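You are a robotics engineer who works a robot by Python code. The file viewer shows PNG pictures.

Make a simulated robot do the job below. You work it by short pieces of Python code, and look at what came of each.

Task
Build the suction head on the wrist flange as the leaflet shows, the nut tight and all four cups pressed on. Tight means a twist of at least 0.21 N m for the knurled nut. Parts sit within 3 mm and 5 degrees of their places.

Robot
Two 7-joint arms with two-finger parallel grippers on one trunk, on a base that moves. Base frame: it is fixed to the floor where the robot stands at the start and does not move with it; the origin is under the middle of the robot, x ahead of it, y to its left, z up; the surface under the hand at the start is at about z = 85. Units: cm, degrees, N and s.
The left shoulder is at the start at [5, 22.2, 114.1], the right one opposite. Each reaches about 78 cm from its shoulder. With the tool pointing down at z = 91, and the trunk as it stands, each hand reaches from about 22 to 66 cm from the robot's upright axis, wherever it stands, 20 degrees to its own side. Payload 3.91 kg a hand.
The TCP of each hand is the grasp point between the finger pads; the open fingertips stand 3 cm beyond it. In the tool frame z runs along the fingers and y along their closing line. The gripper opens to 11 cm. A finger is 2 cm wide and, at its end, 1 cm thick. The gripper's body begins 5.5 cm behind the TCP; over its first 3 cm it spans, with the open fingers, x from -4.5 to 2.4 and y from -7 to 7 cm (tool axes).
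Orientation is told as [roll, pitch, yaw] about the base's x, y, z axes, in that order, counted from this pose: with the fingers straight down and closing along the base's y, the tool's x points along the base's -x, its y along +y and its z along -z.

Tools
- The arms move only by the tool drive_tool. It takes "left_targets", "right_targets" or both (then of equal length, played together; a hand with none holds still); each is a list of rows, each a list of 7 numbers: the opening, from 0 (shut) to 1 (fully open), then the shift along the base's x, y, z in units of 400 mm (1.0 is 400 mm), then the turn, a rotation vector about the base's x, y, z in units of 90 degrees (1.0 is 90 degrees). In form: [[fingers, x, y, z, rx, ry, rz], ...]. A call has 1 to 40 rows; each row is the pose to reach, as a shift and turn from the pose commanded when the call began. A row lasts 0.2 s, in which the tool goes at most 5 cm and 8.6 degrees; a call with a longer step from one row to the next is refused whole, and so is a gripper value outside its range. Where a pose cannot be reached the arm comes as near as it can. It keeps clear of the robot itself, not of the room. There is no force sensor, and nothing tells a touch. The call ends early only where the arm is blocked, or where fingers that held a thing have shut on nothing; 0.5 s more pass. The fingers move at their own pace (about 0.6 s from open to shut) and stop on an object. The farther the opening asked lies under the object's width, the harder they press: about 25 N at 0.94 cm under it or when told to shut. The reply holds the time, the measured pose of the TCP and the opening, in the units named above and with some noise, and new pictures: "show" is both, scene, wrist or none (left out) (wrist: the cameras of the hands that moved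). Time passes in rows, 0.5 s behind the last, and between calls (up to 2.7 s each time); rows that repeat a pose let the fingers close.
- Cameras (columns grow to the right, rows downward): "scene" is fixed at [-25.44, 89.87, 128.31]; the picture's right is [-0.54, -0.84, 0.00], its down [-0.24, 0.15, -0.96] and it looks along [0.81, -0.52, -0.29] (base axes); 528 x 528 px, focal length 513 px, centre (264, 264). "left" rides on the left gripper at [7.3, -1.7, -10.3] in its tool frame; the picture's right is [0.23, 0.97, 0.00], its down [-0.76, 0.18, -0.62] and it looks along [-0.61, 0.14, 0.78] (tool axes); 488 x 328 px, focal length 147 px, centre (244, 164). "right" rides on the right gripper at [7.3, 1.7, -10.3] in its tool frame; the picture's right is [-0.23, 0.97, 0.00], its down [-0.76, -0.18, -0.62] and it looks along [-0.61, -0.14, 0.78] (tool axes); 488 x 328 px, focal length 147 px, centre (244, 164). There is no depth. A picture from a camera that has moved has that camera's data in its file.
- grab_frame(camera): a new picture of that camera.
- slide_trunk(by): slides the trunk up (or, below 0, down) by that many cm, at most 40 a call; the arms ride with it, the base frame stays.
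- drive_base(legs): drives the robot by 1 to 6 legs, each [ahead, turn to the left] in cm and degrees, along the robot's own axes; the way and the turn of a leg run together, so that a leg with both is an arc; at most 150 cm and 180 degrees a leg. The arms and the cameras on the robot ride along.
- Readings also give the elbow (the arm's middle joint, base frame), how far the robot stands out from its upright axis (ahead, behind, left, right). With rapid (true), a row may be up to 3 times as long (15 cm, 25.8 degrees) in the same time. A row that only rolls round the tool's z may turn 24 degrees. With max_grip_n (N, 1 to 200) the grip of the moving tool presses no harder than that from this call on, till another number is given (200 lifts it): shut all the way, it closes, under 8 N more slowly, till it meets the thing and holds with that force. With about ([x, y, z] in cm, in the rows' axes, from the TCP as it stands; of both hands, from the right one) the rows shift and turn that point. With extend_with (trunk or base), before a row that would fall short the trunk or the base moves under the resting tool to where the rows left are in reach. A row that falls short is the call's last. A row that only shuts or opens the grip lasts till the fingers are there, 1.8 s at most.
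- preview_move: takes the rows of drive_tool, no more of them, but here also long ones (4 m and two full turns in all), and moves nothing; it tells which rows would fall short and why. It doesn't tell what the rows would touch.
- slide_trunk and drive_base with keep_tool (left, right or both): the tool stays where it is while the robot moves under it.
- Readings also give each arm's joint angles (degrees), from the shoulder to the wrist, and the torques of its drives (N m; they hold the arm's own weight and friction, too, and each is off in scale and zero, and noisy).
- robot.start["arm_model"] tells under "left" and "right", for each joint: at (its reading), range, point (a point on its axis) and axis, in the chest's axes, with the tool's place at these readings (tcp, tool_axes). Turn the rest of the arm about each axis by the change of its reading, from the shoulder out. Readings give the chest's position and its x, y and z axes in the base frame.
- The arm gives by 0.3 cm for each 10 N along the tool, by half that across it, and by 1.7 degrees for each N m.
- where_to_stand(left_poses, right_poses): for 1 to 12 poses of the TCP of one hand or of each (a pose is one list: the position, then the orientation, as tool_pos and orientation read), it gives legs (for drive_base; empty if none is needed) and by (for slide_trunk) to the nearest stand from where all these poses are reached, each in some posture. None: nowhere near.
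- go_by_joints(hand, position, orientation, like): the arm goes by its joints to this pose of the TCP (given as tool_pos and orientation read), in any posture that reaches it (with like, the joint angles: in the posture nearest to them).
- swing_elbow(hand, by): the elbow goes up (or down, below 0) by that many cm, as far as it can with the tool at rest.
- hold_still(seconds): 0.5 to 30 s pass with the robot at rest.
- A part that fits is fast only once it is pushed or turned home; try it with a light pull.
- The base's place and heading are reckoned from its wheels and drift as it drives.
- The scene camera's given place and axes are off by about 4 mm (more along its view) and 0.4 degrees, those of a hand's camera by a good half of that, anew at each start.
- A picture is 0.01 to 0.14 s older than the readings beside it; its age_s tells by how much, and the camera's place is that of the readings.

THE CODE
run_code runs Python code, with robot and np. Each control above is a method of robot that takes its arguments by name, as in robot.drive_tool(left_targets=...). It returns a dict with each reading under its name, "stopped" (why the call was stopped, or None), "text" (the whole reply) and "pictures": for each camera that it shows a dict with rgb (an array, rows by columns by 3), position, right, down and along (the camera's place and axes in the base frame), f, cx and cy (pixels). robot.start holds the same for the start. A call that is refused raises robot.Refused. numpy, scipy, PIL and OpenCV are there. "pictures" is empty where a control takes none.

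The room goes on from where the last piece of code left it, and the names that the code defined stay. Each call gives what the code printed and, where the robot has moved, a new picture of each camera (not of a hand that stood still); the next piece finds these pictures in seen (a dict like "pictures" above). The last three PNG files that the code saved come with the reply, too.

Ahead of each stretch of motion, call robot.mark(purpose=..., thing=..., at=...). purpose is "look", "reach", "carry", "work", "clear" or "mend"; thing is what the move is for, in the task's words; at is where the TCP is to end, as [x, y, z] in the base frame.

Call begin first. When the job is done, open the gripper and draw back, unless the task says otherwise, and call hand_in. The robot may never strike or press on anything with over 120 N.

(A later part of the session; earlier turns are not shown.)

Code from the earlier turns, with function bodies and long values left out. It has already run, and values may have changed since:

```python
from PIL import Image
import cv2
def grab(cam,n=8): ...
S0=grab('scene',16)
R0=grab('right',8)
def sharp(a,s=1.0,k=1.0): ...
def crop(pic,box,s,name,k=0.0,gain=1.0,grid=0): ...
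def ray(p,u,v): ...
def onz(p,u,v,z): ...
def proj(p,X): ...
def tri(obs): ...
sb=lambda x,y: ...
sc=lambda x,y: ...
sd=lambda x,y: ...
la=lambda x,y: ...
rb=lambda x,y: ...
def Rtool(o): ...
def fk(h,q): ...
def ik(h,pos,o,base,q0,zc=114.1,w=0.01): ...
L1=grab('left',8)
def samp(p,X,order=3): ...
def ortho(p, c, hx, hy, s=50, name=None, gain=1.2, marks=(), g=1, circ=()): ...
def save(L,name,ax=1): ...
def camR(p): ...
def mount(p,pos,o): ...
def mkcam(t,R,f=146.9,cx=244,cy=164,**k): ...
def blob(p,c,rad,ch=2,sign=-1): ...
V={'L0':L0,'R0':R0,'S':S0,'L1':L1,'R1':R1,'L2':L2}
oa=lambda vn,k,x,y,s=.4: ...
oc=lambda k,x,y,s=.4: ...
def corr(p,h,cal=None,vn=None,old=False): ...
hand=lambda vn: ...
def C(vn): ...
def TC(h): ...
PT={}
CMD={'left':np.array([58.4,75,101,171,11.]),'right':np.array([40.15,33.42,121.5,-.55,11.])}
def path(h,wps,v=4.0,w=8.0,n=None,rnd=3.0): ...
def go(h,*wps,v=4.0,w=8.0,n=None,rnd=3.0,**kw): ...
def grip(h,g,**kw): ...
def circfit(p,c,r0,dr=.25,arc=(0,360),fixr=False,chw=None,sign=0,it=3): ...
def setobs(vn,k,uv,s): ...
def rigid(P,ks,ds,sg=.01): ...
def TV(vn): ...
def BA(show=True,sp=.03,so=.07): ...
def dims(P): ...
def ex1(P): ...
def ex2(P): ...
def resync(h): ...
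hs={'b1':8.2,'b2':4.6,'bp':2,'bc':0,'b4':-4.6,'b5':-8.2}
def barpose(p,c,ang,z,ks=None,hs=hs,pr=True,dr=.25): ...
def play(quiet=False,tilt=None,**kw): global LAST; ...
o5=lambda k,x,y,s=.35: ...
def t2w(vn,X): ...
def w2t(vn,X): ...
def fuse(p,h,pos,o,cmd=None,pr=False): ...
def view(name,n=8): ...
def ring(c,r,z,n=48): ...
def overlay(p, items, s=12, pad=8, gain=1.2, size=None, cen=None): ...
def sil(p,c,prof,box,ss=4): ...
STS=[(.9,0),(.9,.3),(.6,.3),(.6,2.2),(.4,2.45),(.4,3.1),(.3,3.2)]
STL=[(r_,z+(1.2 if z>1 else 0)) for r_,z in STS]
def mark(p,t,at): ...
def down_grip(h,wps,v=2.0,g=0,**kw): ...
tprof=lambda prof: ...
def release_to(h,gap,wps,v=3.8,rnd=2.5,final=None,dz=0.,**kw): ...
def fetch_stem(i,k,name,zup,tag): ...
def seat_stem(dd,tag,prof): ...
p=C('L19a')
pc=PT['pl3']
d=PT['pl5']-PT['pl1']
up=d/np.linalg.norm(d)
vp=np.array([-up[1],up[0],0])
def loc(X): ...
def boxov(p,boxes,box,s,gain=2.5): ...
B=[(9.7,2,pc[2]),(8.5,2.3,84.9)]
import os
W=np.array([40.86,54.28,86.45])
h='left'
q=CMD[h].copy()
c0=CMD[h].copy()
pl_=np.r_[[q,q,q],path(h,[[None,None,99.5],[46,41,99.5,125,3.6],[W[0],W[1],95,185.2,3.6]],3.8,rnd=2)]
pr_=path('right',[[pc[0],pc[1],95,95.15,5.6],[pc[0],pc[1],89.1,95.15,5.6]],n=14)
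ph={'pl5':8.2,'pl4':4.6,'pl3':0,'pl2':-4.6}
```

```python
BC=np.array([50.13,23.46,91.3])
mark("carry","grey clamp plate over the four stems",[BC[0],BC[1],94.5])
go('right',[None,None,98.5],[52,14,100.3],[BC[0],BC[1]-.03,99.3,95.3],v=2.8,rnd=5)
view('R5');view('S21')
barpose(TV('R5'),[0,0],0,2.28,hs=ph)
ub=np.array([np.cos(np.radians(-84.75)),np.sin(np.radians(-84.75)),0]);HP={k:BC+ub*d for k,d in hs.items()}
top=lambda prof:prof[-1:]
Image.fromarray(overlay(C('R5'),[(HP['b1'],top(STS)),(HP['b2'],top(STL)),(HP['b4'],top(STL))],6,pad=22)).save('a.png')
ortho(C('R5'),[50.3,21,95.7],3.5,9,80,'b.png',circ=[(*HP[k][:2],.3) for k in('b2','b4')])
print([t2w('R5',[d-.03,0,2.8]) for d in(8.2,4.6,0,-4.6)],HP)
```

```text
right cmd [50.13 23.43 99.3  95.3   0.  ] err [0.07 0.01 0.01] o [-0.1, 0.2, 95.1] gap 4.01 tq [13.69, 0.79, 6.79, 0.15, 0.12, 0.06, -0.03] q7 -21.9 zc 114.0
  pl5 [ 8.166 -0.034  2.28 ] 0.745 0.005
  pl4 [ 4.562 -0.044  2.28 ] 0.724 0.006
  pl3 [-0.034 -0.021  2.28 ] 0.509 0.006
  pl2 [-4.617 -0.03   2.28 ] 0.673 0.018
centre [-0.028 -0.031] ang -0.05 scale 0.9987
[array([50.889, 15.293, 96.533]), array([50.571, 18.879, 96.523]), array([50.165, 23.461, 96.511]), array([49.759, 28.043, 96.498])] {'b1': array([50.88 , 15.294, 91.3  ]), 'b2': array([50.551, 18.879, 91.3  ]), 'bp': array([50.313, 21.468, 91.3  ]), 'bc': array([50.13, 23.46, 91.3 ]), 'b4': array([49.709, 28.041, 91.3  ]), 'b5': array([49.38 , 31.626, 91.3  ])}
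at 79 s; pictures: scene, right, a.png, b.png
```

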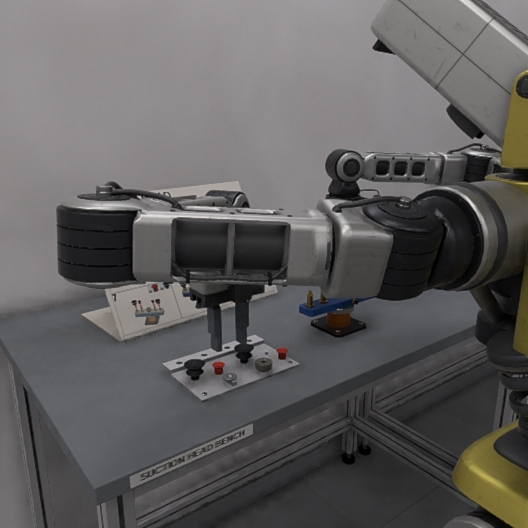

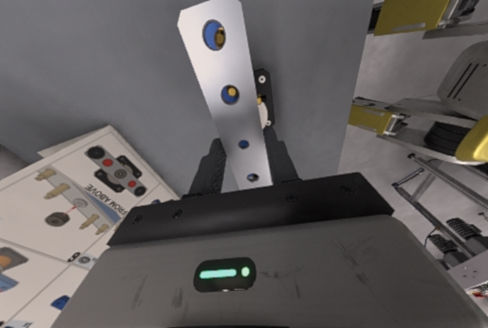

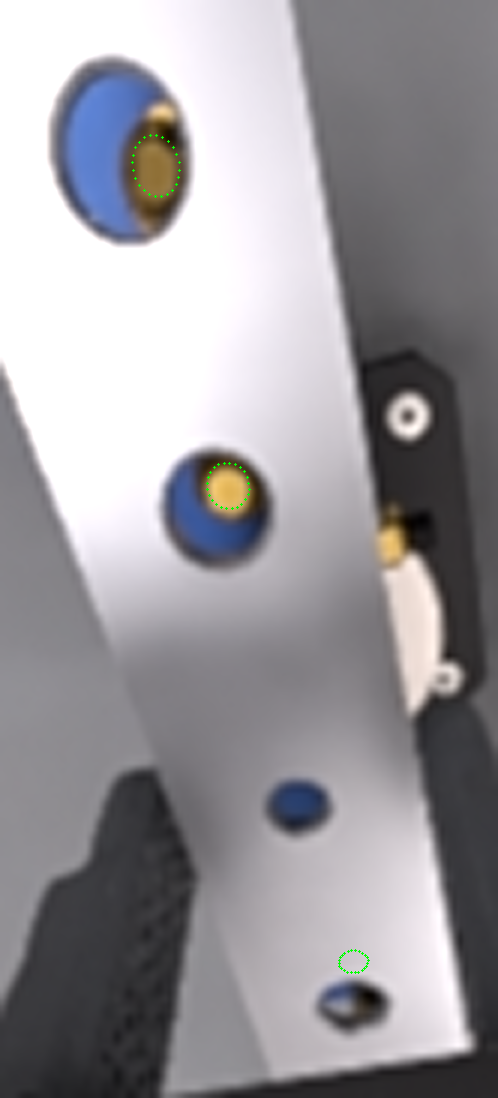

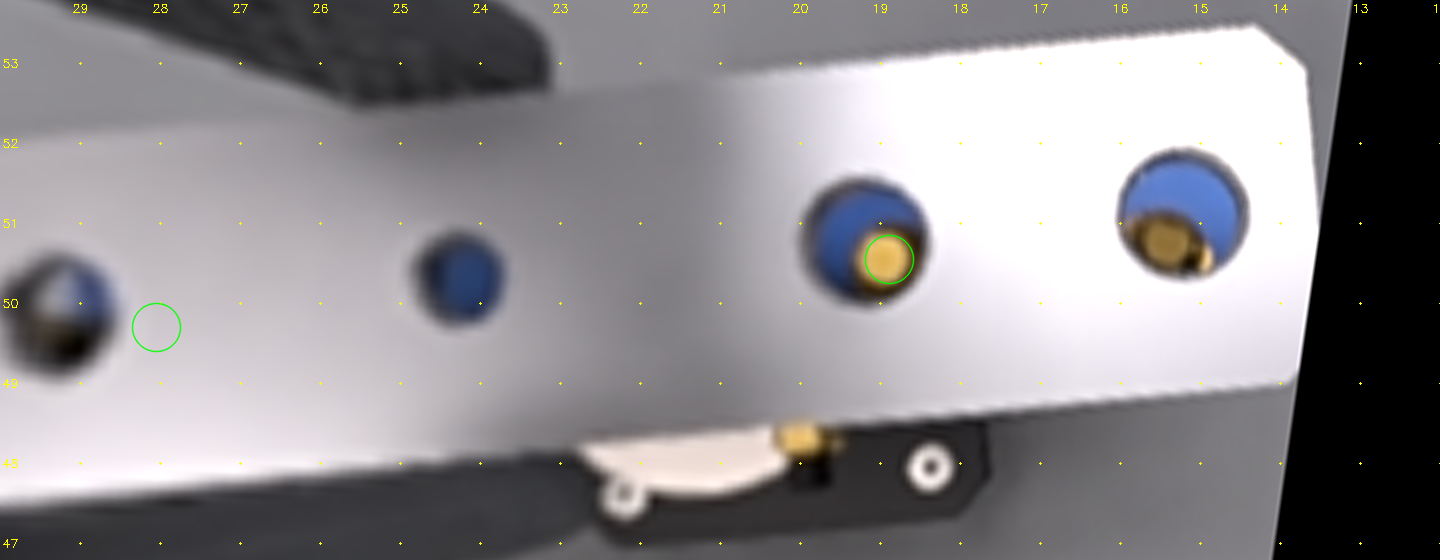

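```python
x,y=CMD['right'][:2]+[-.05,.04]
go('right',[x,y,98.7,95.35],[x,y,94.45],v=.7,rnd=.2)
view('R6');view('S22')
ortho(C('R6'),[50.3,21,92.15],3.5,9,80,'b.png',gain=1,circ=[(*HP[k][:2],.72) for k in('b1','b2','b4')])
save([ortho(TV(n),[2,0,2.28],8,4,60,gain=1) for n in('R5','R6')],'a.png')
crop(V['S22'],(285,275,385,335),10,'c.png',.4,1.5,10);
```

```text
right cmd [50.08 23.47 94.45 95.35  0.  ] err [-0.04 -0.1   0.07] o [-0.1, 0.1, 95.2] gap 4.01 tq [13.0, 0.26, 6.36, 0.16, -0.02, 0.06, -0.04] q7 -21.5 zc 114.01
at 81 s; pictures: scene, right, b.png, a.png, c.png
```

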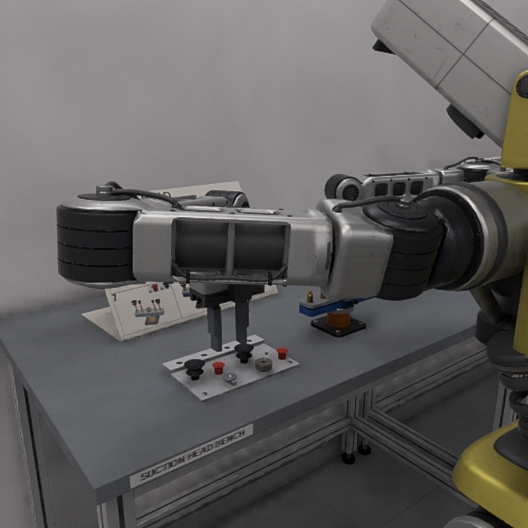

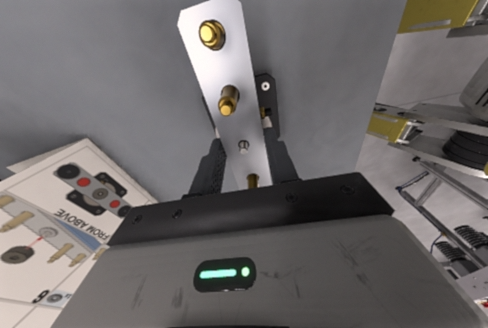

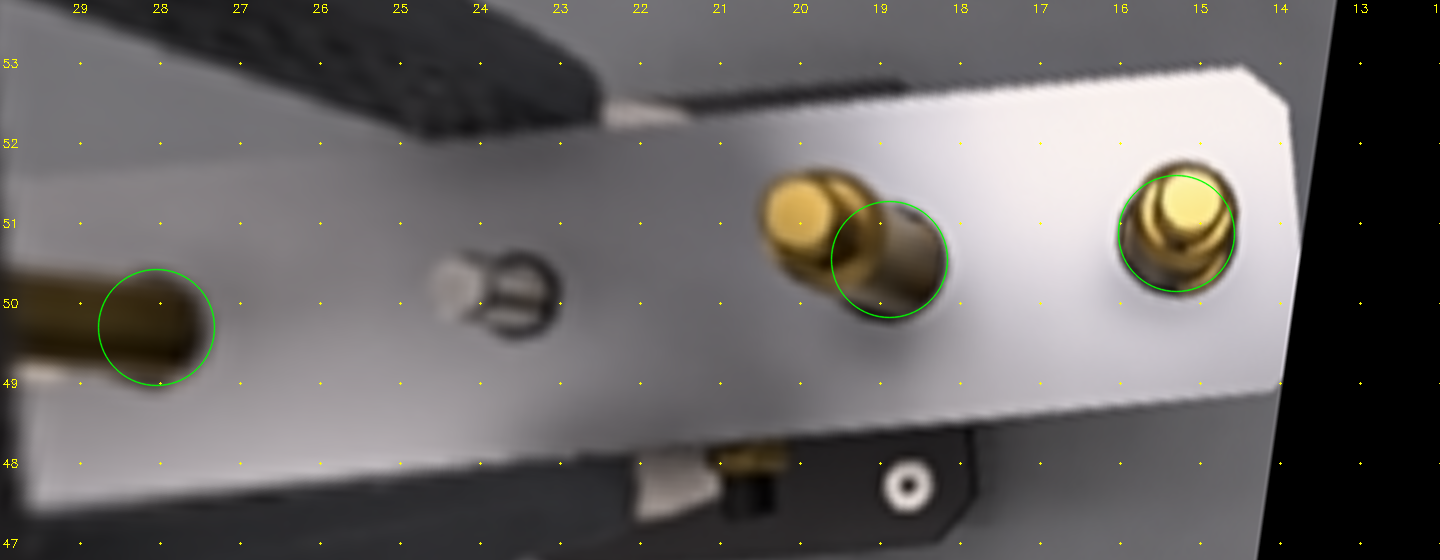

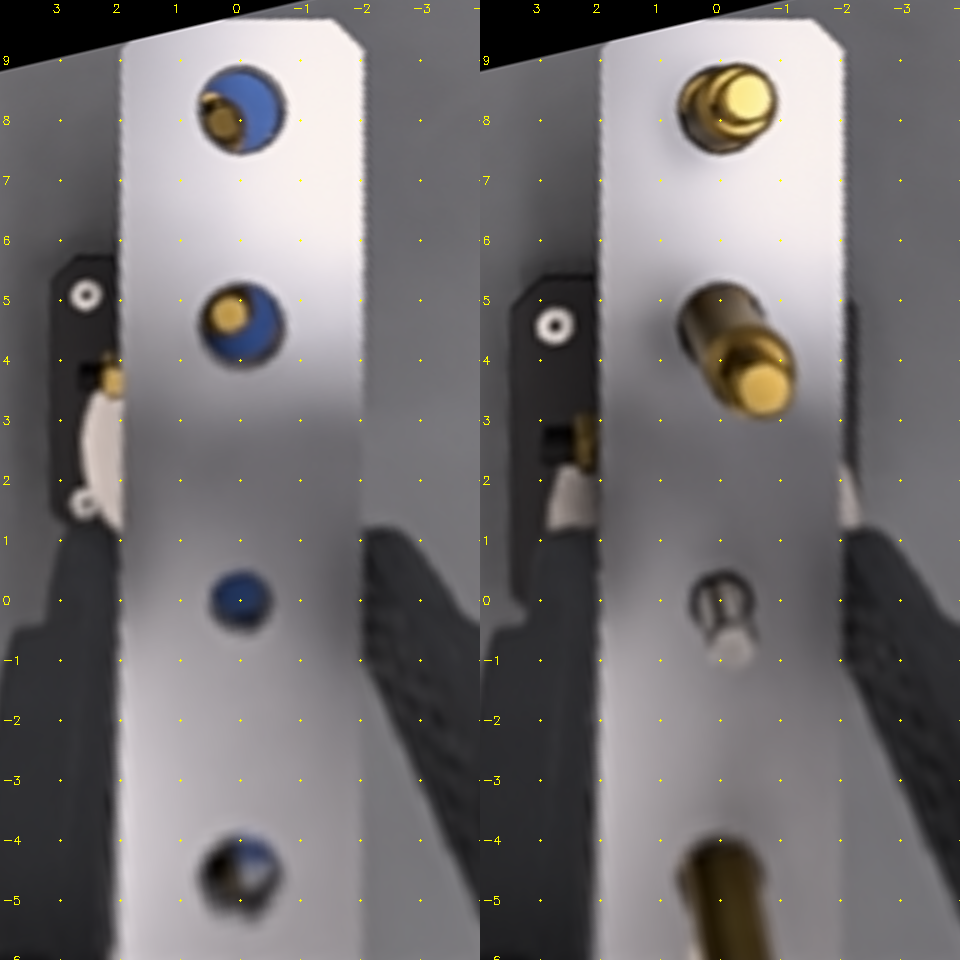

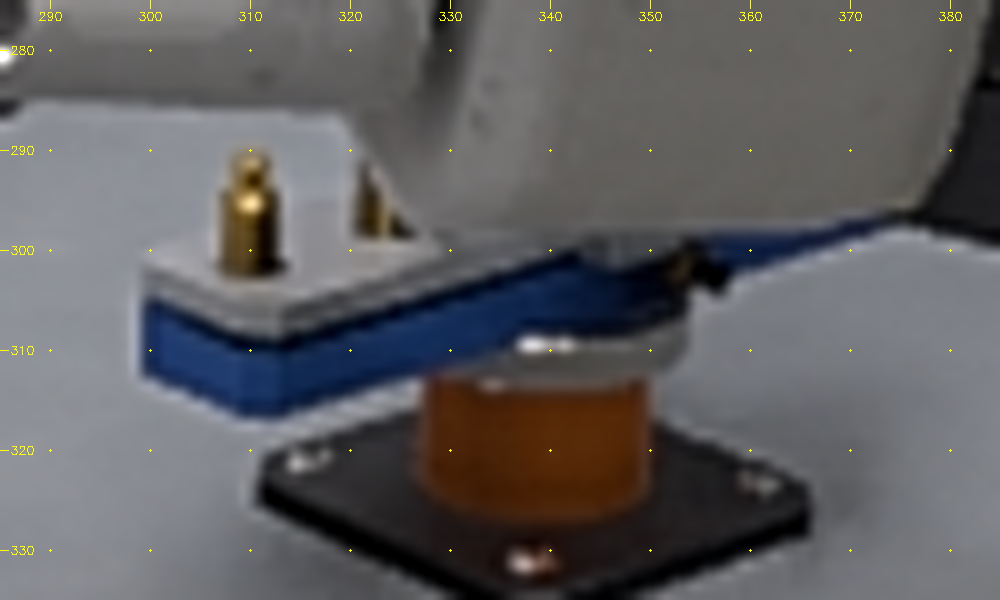

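```python
items={'washer':(1.2,['L20','L19a','L5']),'red1':(1.03,['L20','L13','L5']),'red2':(1.03,['L20','L19a','L5']),'blk1':(1.75,['L20','L5']),'blk2':(1.75,['L20','L19a','L5']),'nut':(1.5,['L20','L13','L5'])}
rows=[]
for k,(rr,vs) in items.items():
    row=[]
    for vn in vs:
        p=C(vn);d=PT[k]-p['position'];a0=np.degrees(np.arctan2(d[1],d[0]))
        c,r_,e=circfit(p,PT[k],rr,.25,arc=(a0-100,a0+100));print(k,vn,c,round(r_,3),round(e,3))
        row.append(ortho(p,PT[k],2.4,2.4,45,circ=[(c[0],c[1],r_)]))
        if not(k=='blk1' and vn=='L5'): setobs(vn,k,proj(p,c),.25)
    while len(row)<3: row.append(row[0]*0)
    rows.append(np.concatenate(row,0))
save(rows,'a.png')
BA(tuple(items),sp=.04)
```

```text
washer L20 [40.81  54.201 86.406] 1.201 0.015
washer L19a [40.805 54.29  86.406] 1.215 0.014
washer L5 [40.811 54.17  86.406] 1.174 0.012
red1 L20 [43.369 42.066 86.902] 1.078 0.006
red1 L13 [43.317 42.301 86.902] 1.081 0.009
red1 L5 [43.331 42.093 86.902] 1.065 0.019
red2 L20 [44.618 54.324 86.895] 1.088 0.008
red2 L19a [44.638 54.423 86.895] 1.089 0.009
red2 L5 [44.582 54.306 86.895] 1.057 0.016
blk1 L20 [45.837 48.6   88.092] 1.78 0.006
blk1 L5 [45.79  48.607 88.092] 1.768 0.012
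blk2 L20 [44.945 58.589 88.09 ] 1.781 0.005
blk2 L19a [44.969 58.741 88.09 ] 1.782 0.013
blk2 L5 [44.903 58.582 88.09 ] 1.74 0.014
nut L20 [41.436 47.205 86.945] 1.478 0.013
nut L13 [41.463 47.459 86.945] 1.476 0.047
nut L5 [41.39  47.211 86.945] 1.457 0.013
rms 0.42126920715003763 6
left [-0.075 -0.293 -0.058  0.118 -0.411  0.099] [0.02 0.08 0.1  0.08 0.06 0.07]
right [ 0.021 -0.112  0.217 -0.071 -0.164  0.029] [0.03 0.08 0.1  0.1  0.08 0.08]
scene [ 0.252 -0.141  0.441  0.026 -0.426 -0.02 ] [0.19 0.24 0.15 0.13 0.1  0.11]
drift [-0.687  0.55   0.438] [0.07 0.07 0.09]
fin [0.959 2.882] [0.02 0.12]
blk1 [45.882 48.675 88.158] [0.03 0.04 0.13] S[ 0.1 -0. ] L0[-0.1  0.3] R0[-0.2  0.2] L2[0.1 0.5] L20[-0.1 -0. ]
blk2 [45.012 58.613 88.187] [0.03 0.03 0.13] S[0.1 0. ] R0[0.4 0.3] L20[-0.1 -0.1] L19a[ 0.2 -0.1] L5[-0.1 -0.1]
nut [41.528 47.304 87.05 ] [0.03 0.03 0.13] S[0.1 0.1] L0[-0.   0.3] R0[0.4 0.2] L1[-0.2  0. ] R1[ 0.2 -0. ] L2[0.2 0.6] L20[-0.  -0.1] L13[ 0.2 -0.1] L5[-0.1 -0.1]
red1 [43.427 42.191 87.007] [0.03 0.03 0.13] S[ 0.1 -0.1] L0[0.2 0.1] R0[ 0.2 -0. ] L1[0.1 0. ] R1[-0.1 -0.1] L2[0.1 0.5] L20[-0.  0.] L13[-0.1 -0.2] L5[0. 0.]
red2 [44.678 54.358 86.98 ] [0.03 0.03 0.13] S[0.2 0.1] L0[0.1 0.3] R0[0.2 0.1] L1[-0.3 -0.2] R1[-0.2 -0.3] L20[ 0.1 -0. ] L19a[0. 0.] L5[-0.1 -0. ]
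washer [40.888 54.228 86.507] [0.04 0.03 0.13] S[-0.  -0.1] L0[ 0. -0.] R0[-0.7  0.1] L1[-0.  -0.2] R1[ 0.3 -0.3] L20[0.1 0.1] L19a[-0.1  0. ] L5[-0.1  0.1]
at 81 s; pictures: a.png
```

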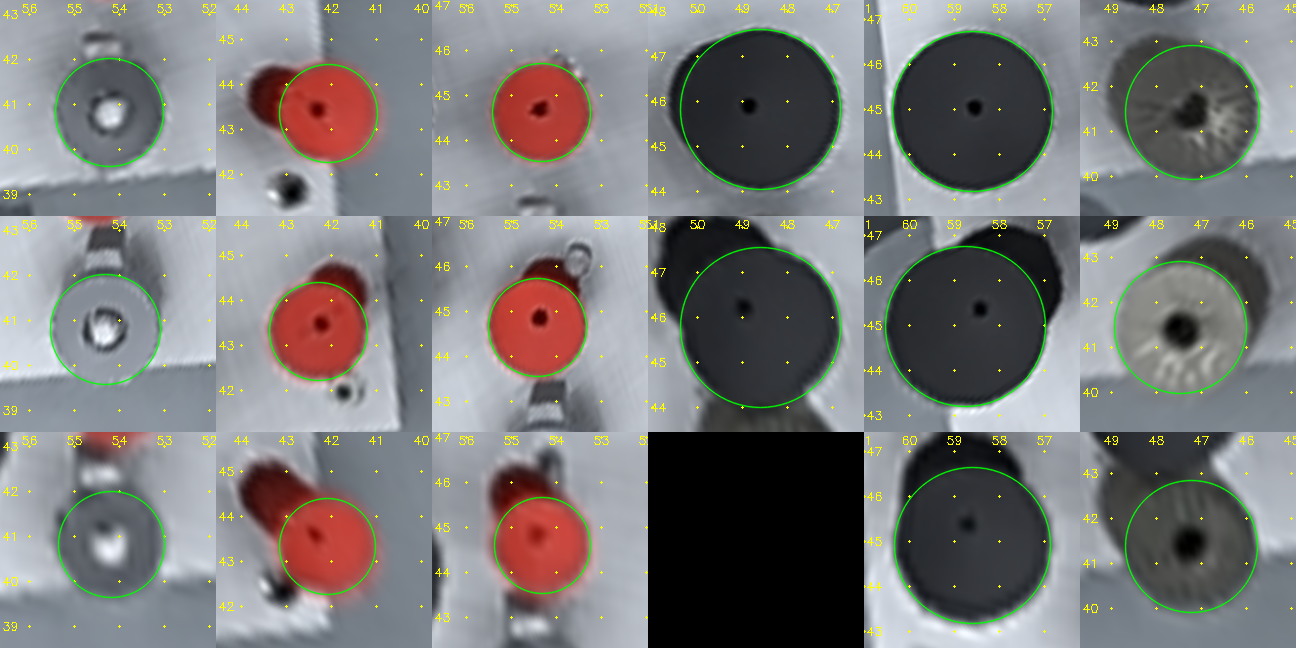

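```python
W=PT['washer'].copy()
mark("reach","washer (left hand); the right hand lets the plate go and draws back",[W[0],W[1],89.05])
h='right';q=CMD[h].copy();q[4]=5.4;c0=CMD[h].copy();CMD[h]=q.copy()
pr_=np.r_[[q,q,q],path(h,[[None,None,101],[49.8,12,103,88],[49,-7.5,104,25]],3.8,rnd=2)];CMD[h]=c0
pl_=path('left',[[W[0],W[1],92,185.2,3.6],[W[0],W[1],89.05]],n=10)
play(left=pl_,right=pr_,tilt={'left':[.2,-.2]})
view('L21');view('R7')
grip('left',0,max_grip_n=15);view('L22');view('S23')
for n in('L21','L22'): print(circfit(TV(n),[0,0,2.55],1.2,.2,arc=(-70,70)),circfit(TV(n),[0,0,2.55],1.2,.2,arc=(120,240),fixr=True))
save([ortho(TV(n),[0,0,2.55],3,3,100,gain=1.5,circ=[(0,0,1.2),(0,0,.47)]) for n in('L21','L22')],'a.png')
crop(V['R7'],(340,90,488,190),9,'b.png',.5,1.3,10)
crop(V['S23'],(180,330,300,405),9,'c.png',.4,1.5,10);
```

```text
left cmd [ 40.89  54.23  89.05 185.2    3.6 ] err [-0.04 -0.02 -0.04] o [-0.3, 0.0, -174.8] gap 3.66 tq [6.76, -0.16, 5.14, 0.97, 0.07, 0.05, 0.0] q7 62.4 zc 114.02
right cmd [ 49.   -7.5 104.   25.    5.4] err [0.1  0.   0.05] o [-0.1, 0.0, 24.8] gap 5.38 tq [9.14, -1.18, 6.16, -0.02, 0.02, 0.14, 0.07] q7 9.3 zc 114.02
left cmd [ 40.89  54.23  89.05 185.2    0.  ] err [-0.04 -0.02 -0.04] o [-0.3, 0.0, -174.8] gap 2.31 tq [6.6, -0.09, 5.31, 1.05, 0.07, 0.03, -0.01] q7 62.4 zc 114.02
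(array([-0.093, -0.042,  2.55 ]), np.float64(1.2222245423629783), np.float64(0.013840110062749322)) (array([-0.093, -0.02 ,  2.55 ]), 1.2, np.float64(0.015403192389225273))
(array([-0.895,  0.067,  2.55 ]), np.float64(1.8965085937180266), np.float64(0.03543129611858109)) (array([-0.089,  0.005,  2.55 ]), 1.2, np.float64(0.019165986329399365))
at 86 s; pictures: scene, right, left, a.png, b.png, c.png
```

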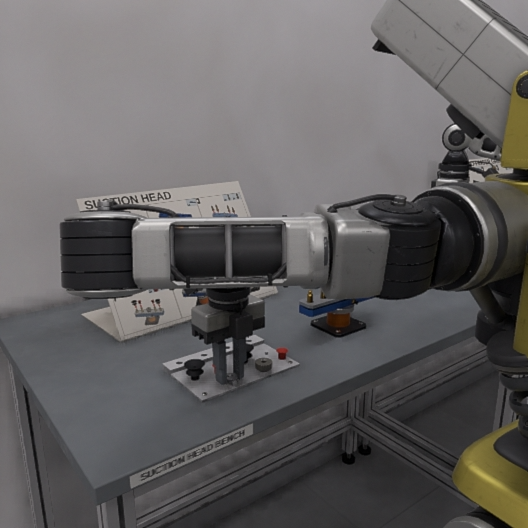

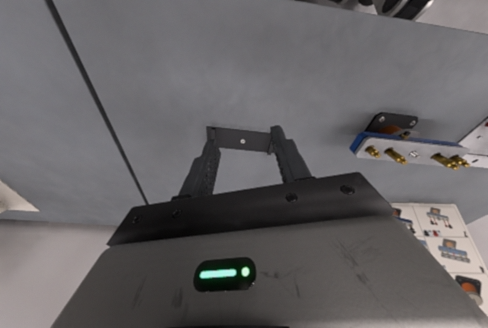

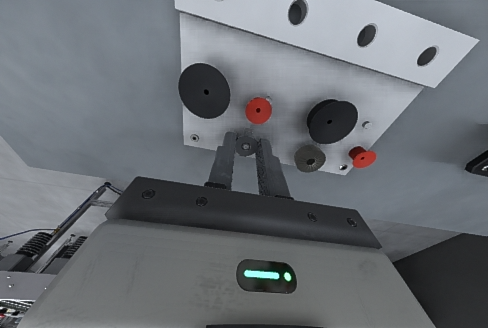

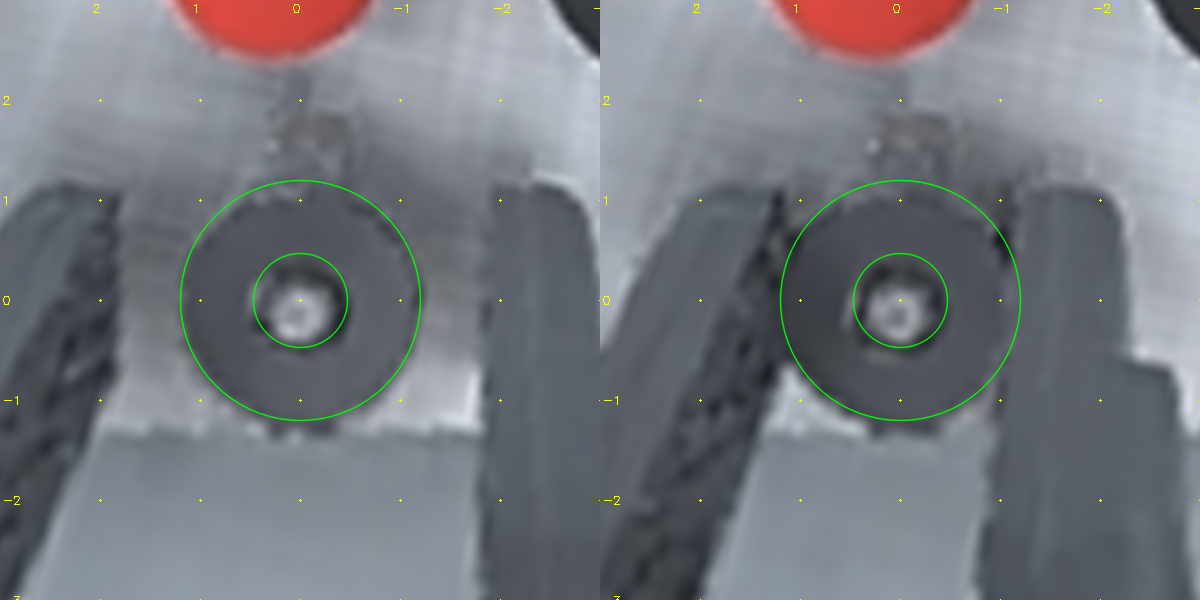

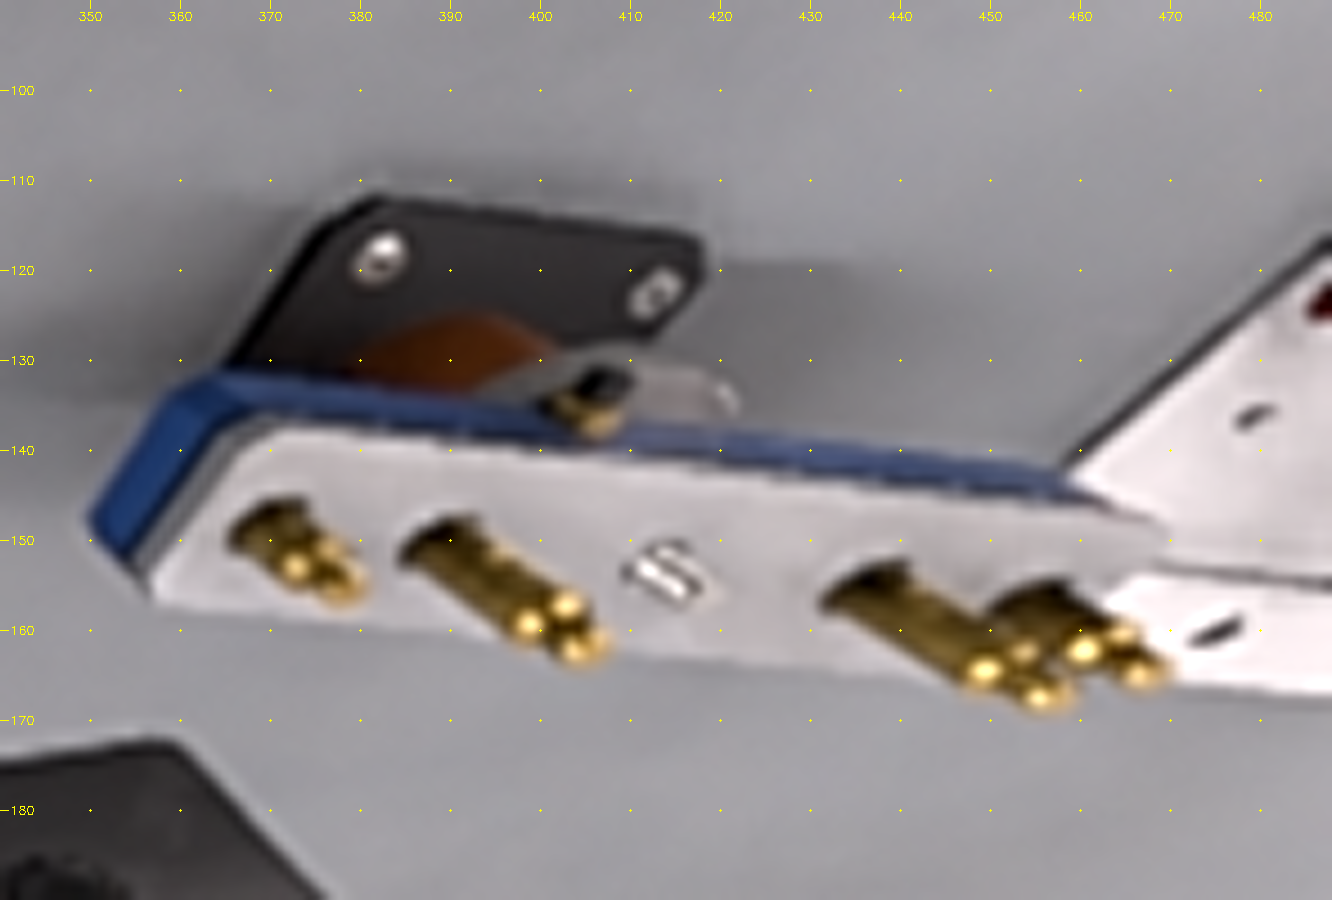

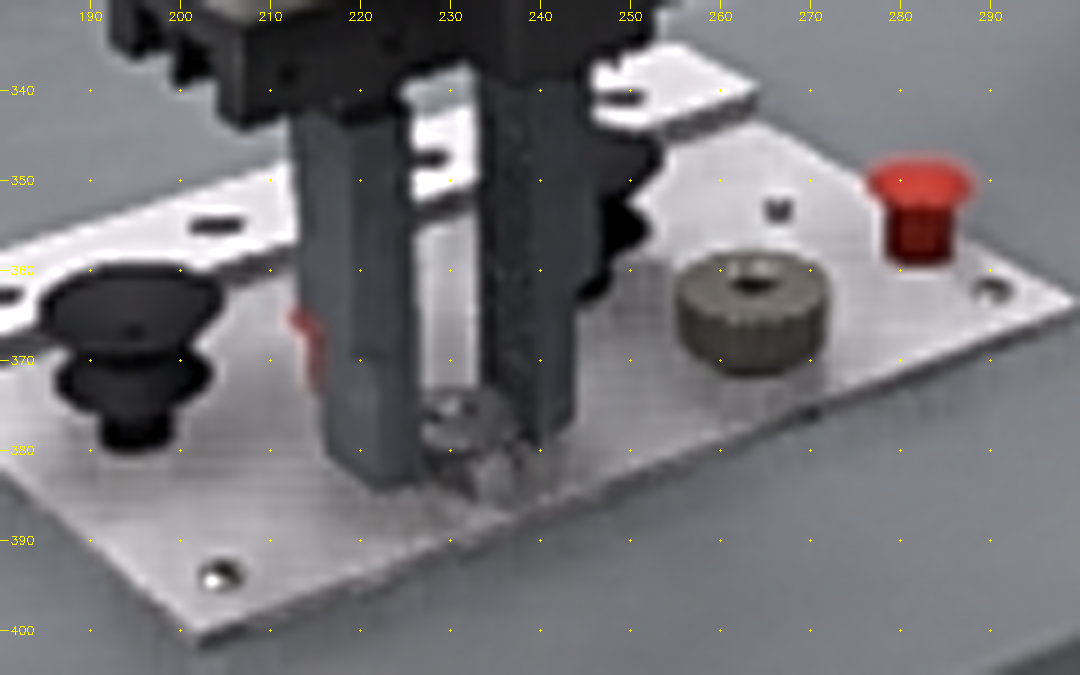

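```python
SC=np.array([50.14,23.48,93.4])
mark("carry","washer onto the stud",[SC[0],SC[1],95.3])
go('left',[None,None,96],[45,31,99.6],[SC[0]+.07,SC[1],99.6],v=3.0,rnd=5)
view('L23');view('R8');view('S24')
print(circfit(TV('L23'),[0,0,2.51],1.2,.2,arc=(120,240),fixr=True),circfit(TV('L23'),[0,0,2.76],1.2,.2,arc=(-50,50),fixr=True))
save([ortho(TV('L23'),[0,0,2.51],3,3,100,gain=1.2,circ=[(-.07,0,1.2),(-.07,0,.47)]),ortho(C('L23'),SC,3,3,100,gain=1.,circ=[(*SC[:2],.3)])],'a.png')
ortho(C('L23'),[50.2,23.5,92.15],4.5,11,65,'b.png',gain=1,circ=[(*HP[k][:2],.72) for k in('b1','b2','b4','b5')]+[(*SC[:2],.5)])
print(t2w('L23',[-.07,0,2.7]))
```

```text
left cmd [ 50.21  23.48  99.6  185.2    0.  ] err [-0.14 -0.03 -0.1 ] o [-0.3, -0.1, -174.9] gap 2.31 tq [11.88, 2.02, 6.04, -0.98, -0.02, 0.03, -0.03] q7 80.5 zc 113.99
(array([-0.041,  0.038,  2.51 ]), 1.2, np.float64(0.008066206538139498)) (array([-0.118,  0.037,  2.76 ]), 1.2, np.float64(0.03404939294956755))
[50.007 23.463 96.798]
at 89 s; pictures: scene, left, a.png, b.png
```

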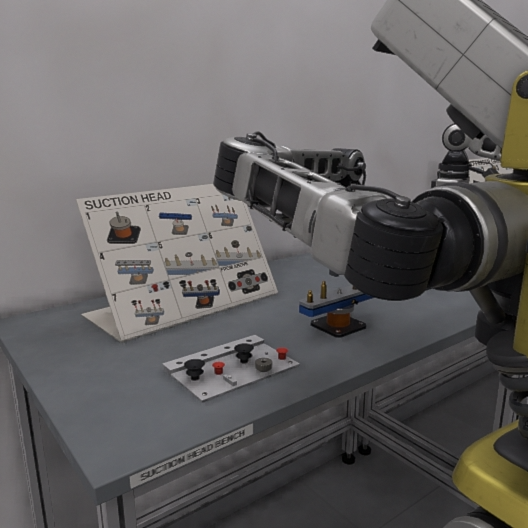

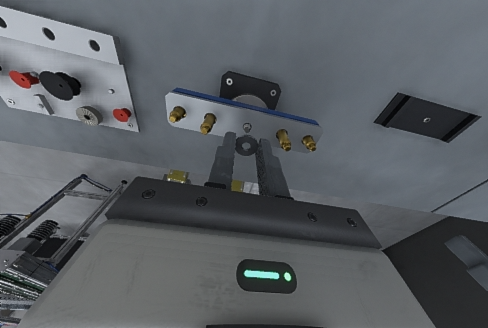

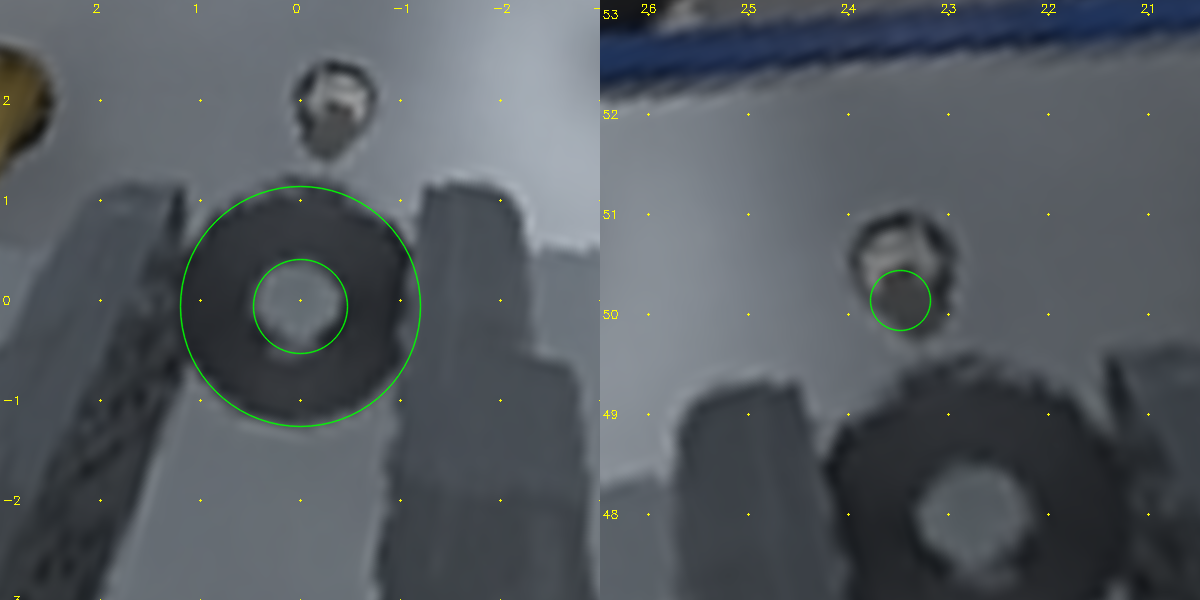

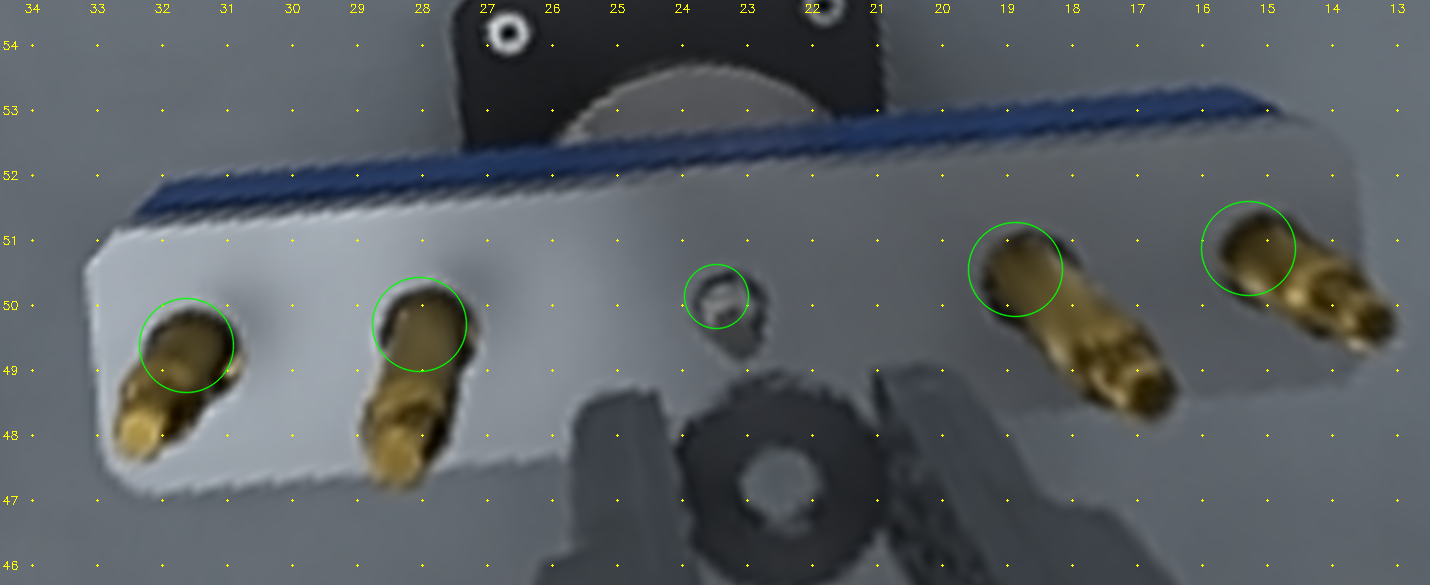

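```python
go('left',[50.2,23.43,96.4],v=1.2)
view('L24')
save([ortho(TV('L24'),[0,0,2.51],3,3,100,gain=1.4,circ=[(-.05,0.03,1.2),(-.05,0.03,.47)]),ortho(C('L24'),SC,3,3,100,gain=1.4,circ=[(*SC[:2],.3)])],'a.png')
ortho(C('L24'),[50.2,23.5,92.2],4.5,11,65,'b.png',gain=1,circ=[(*HP[k][:2],.72) for k in('b1','b2','b4','b5')]+[(*SC[:2],.5)])
print(t2w('L24',[-.05,0.03,2.7]))
```

```text
left cmd [ 50.2   23.43  96.4  185.2    0.  ] err [-0.03 -0.16  0.07] o [-0.3, 0.0, -174.8] gap 2.31 tq [11.6, 1.74, 5.79, -0.4, 0.03, -0.01, -0.03] q7 81.0 zc 113.99
[50.144 23.33  93.726]
at 91 s; pictures: scene, left, a.png, b.png
```

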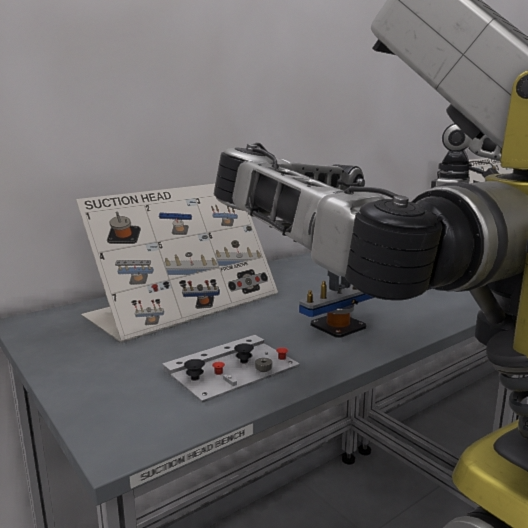

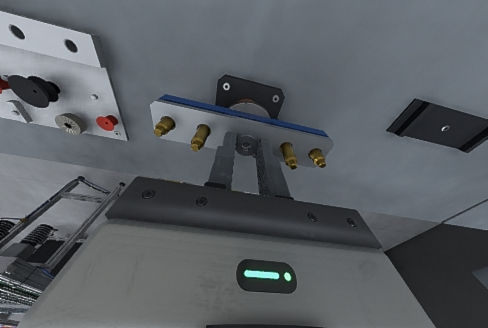

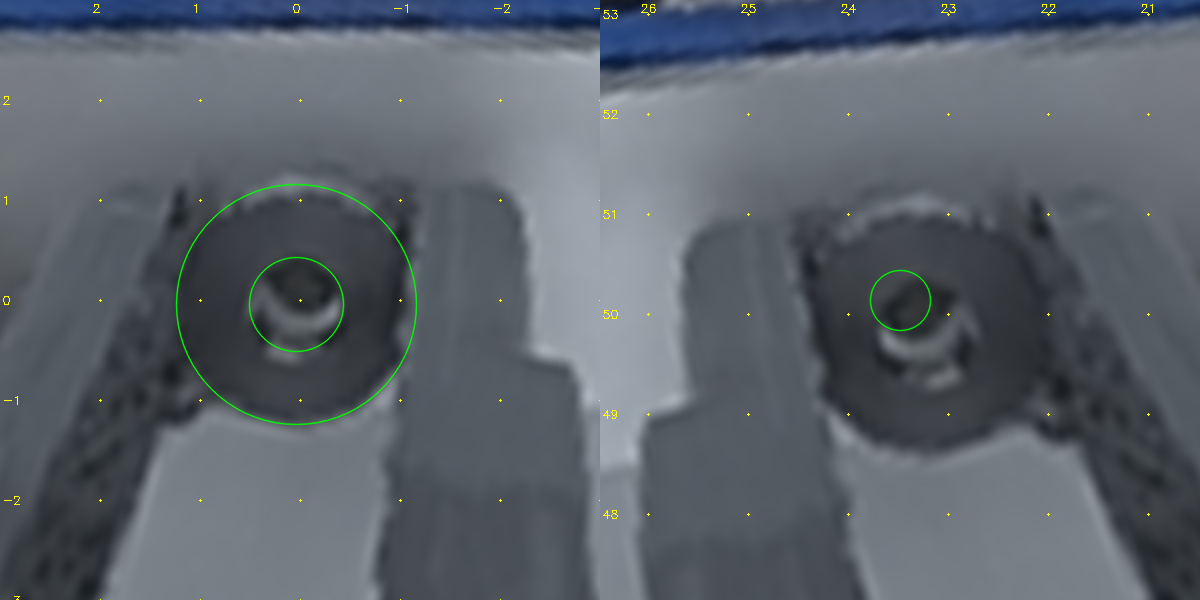

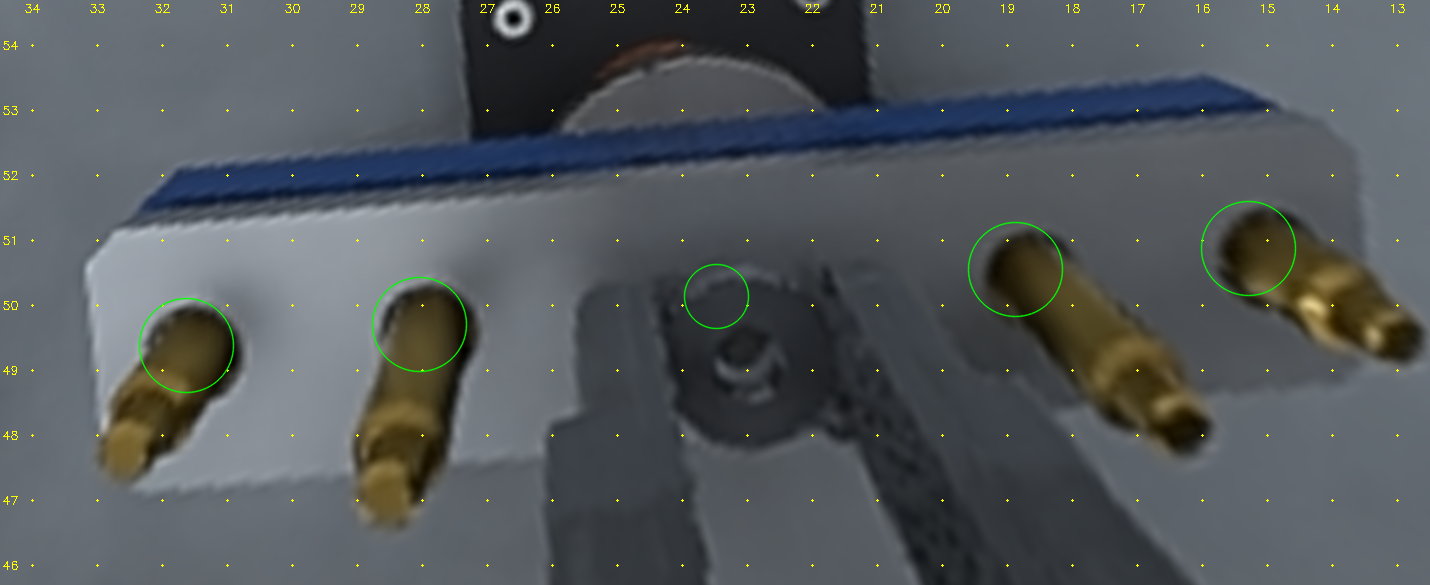

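```python
go('left',[50.17,23.45,95.36],v=.4)
view('L25');view('S25');view('R9')
save([ortho(TV('L25'),[0,0,2.51],3,3,100,gain=1.6,circ=[(-.05,0.03,1.2)]),ortho(C('L25'),SC,3,3,100,gain=1.6,circ=[(*SC[:2],.3)])],'a.png')
crop(V['S25'],(295,270,385,330),10,'c.png',.4,1.5,10);
```

```text
left cmd [ 50.17  23.45  95.36 185.2    0.  ] err [ 0.12  0.01 -0.03] o [-0.2, 0.0, -174.8] gap 2.31 tq [10.61, 1.17, 5.61, 0.07, -0.02, -0.13, -0.03] q7 81.1 zc 114.0
at 92 s; pictures: scene, left, a.png, c.png
```

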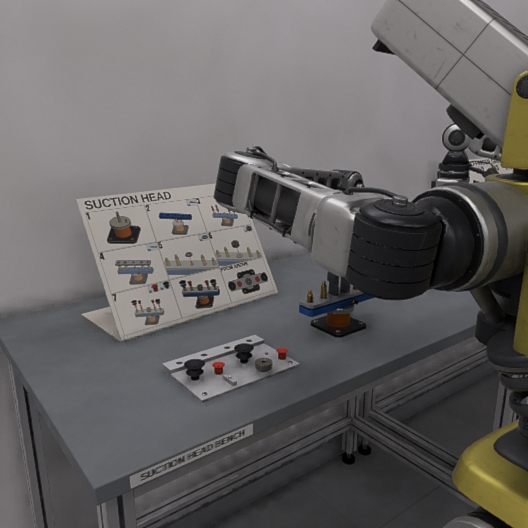

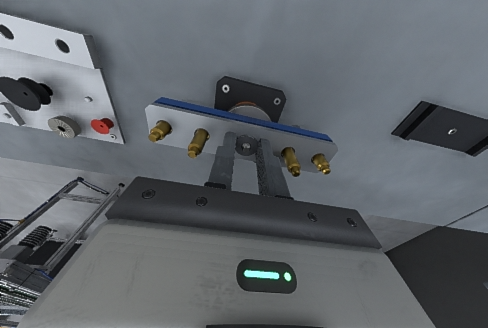

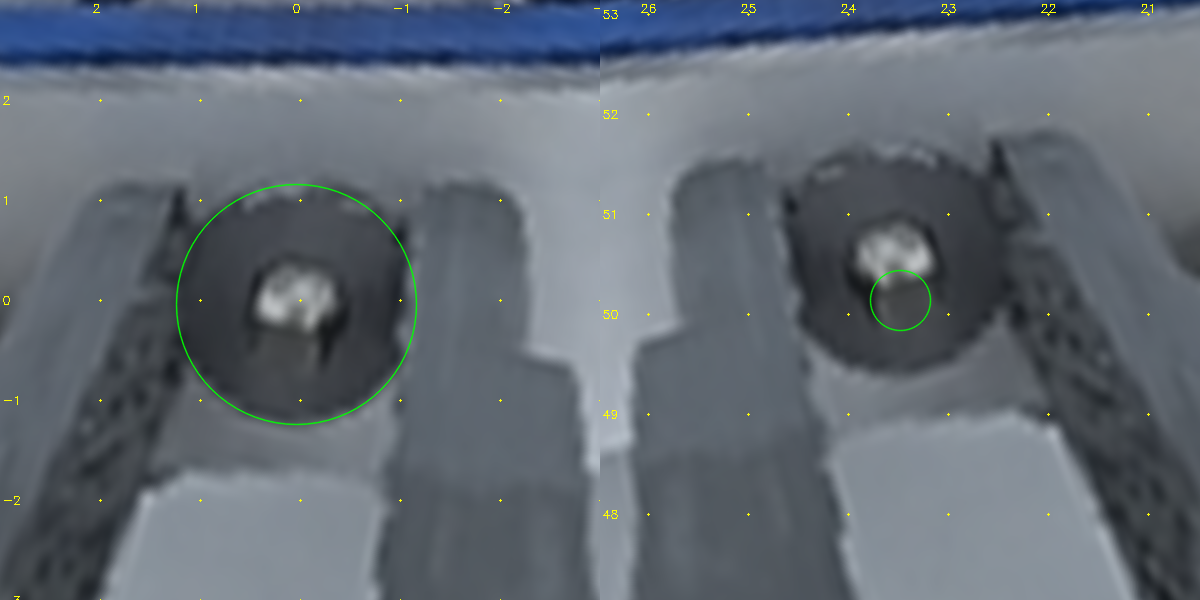

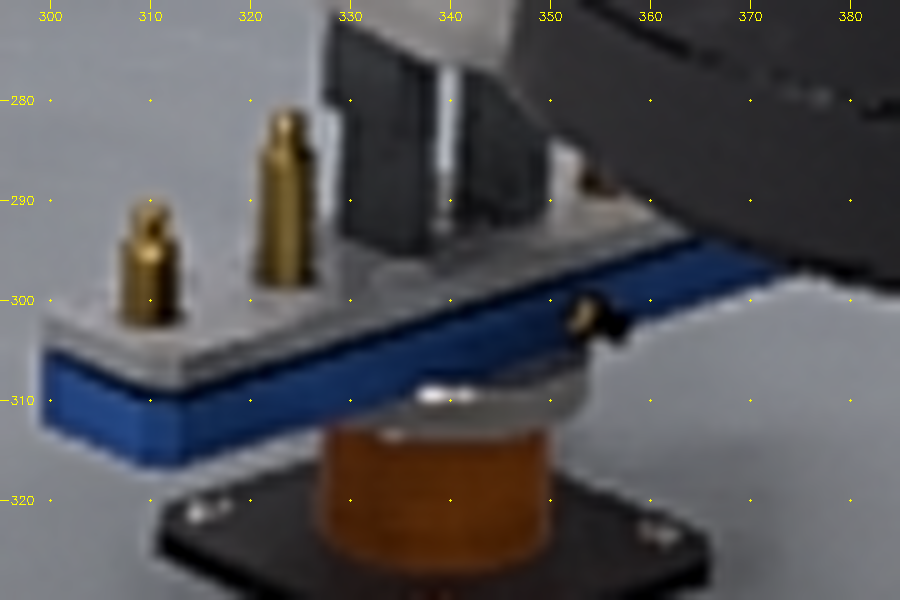

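```python
N_=PT['nut'].copy()
mark("reach","knurled nut",[N_[0],N_[1],88.95])
release_to('left',3.2,[[None,None,100],[44.5,33,99.6,185.2,4.2],[N_[0]-.04,N_[1],94,185.2,4.3],[N_[0]-.04,N_[1],88.95]],rnd=2,tilt={'left':[-.2,0]},max_grip_n=200)
view('L26');view('R10')
grip('left',0);view('L27');view('S27')
for n in('L26','L27'): print(circfit(TV(n),[0,0,1.9],1.48,.2,arc=(110,250)),circfit(TV(n),[0,0,1.9],.42,.2))
save([ortho(TV(n),[0,0,1.9],3,3,100,gain=1.5,circ=[(0,0,1.5),(0,0,.42)]) for n in('L26','L27')],'a.png')
crop(V['R10'],(340,90,488,190),9,'b.png',.5,1.1,10)
crop(V['S27'],(200,330,320,405),9,'c.png',.4,1.5,10);
```

```text
left cmd [ 41.49  47.3   88.95 185.2    4.3 ] err [ 0.2  -0.17 -0.09] o [-0.2, -0.1, -174.9] gap 4.38 tq [8.14, -0.37, 5.27, 0.93, -0.03, 0.04, 0.01] q7 75.4 zc 114.05
left cmd [ 41.49  47.3   88.95 185.2    0.  ] err [-0.03 -0.02 -0.04] o [0.1, 0.1, -174.9] gap 2.9 tq [7.92, -0.26, 5.55, 0.43, 0.08, 0.06, -0.02] q7 75.4 zc 114.05
(array([-0.123, -0.014,  1.9  ]), np.float64(1.4741274536913782), np.float64(0.004326713190281439)) (array([-0.108, -0.003,  1.9  ]), np.float64(0.4184056057849407), np.float64(0.008695104880578092))
(array([-0.082,  0.015,  1.9  ]), np.float64(1.5370655215186275), np.float64(0.013803824685872268)) (array([-0.145,  0.017,  1.9  ]), np.float64(0.4083885250810904), np.float64(0.007651570906195282))
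at 96 s; pictures: scene, left, a.png, b.png, c.png
```

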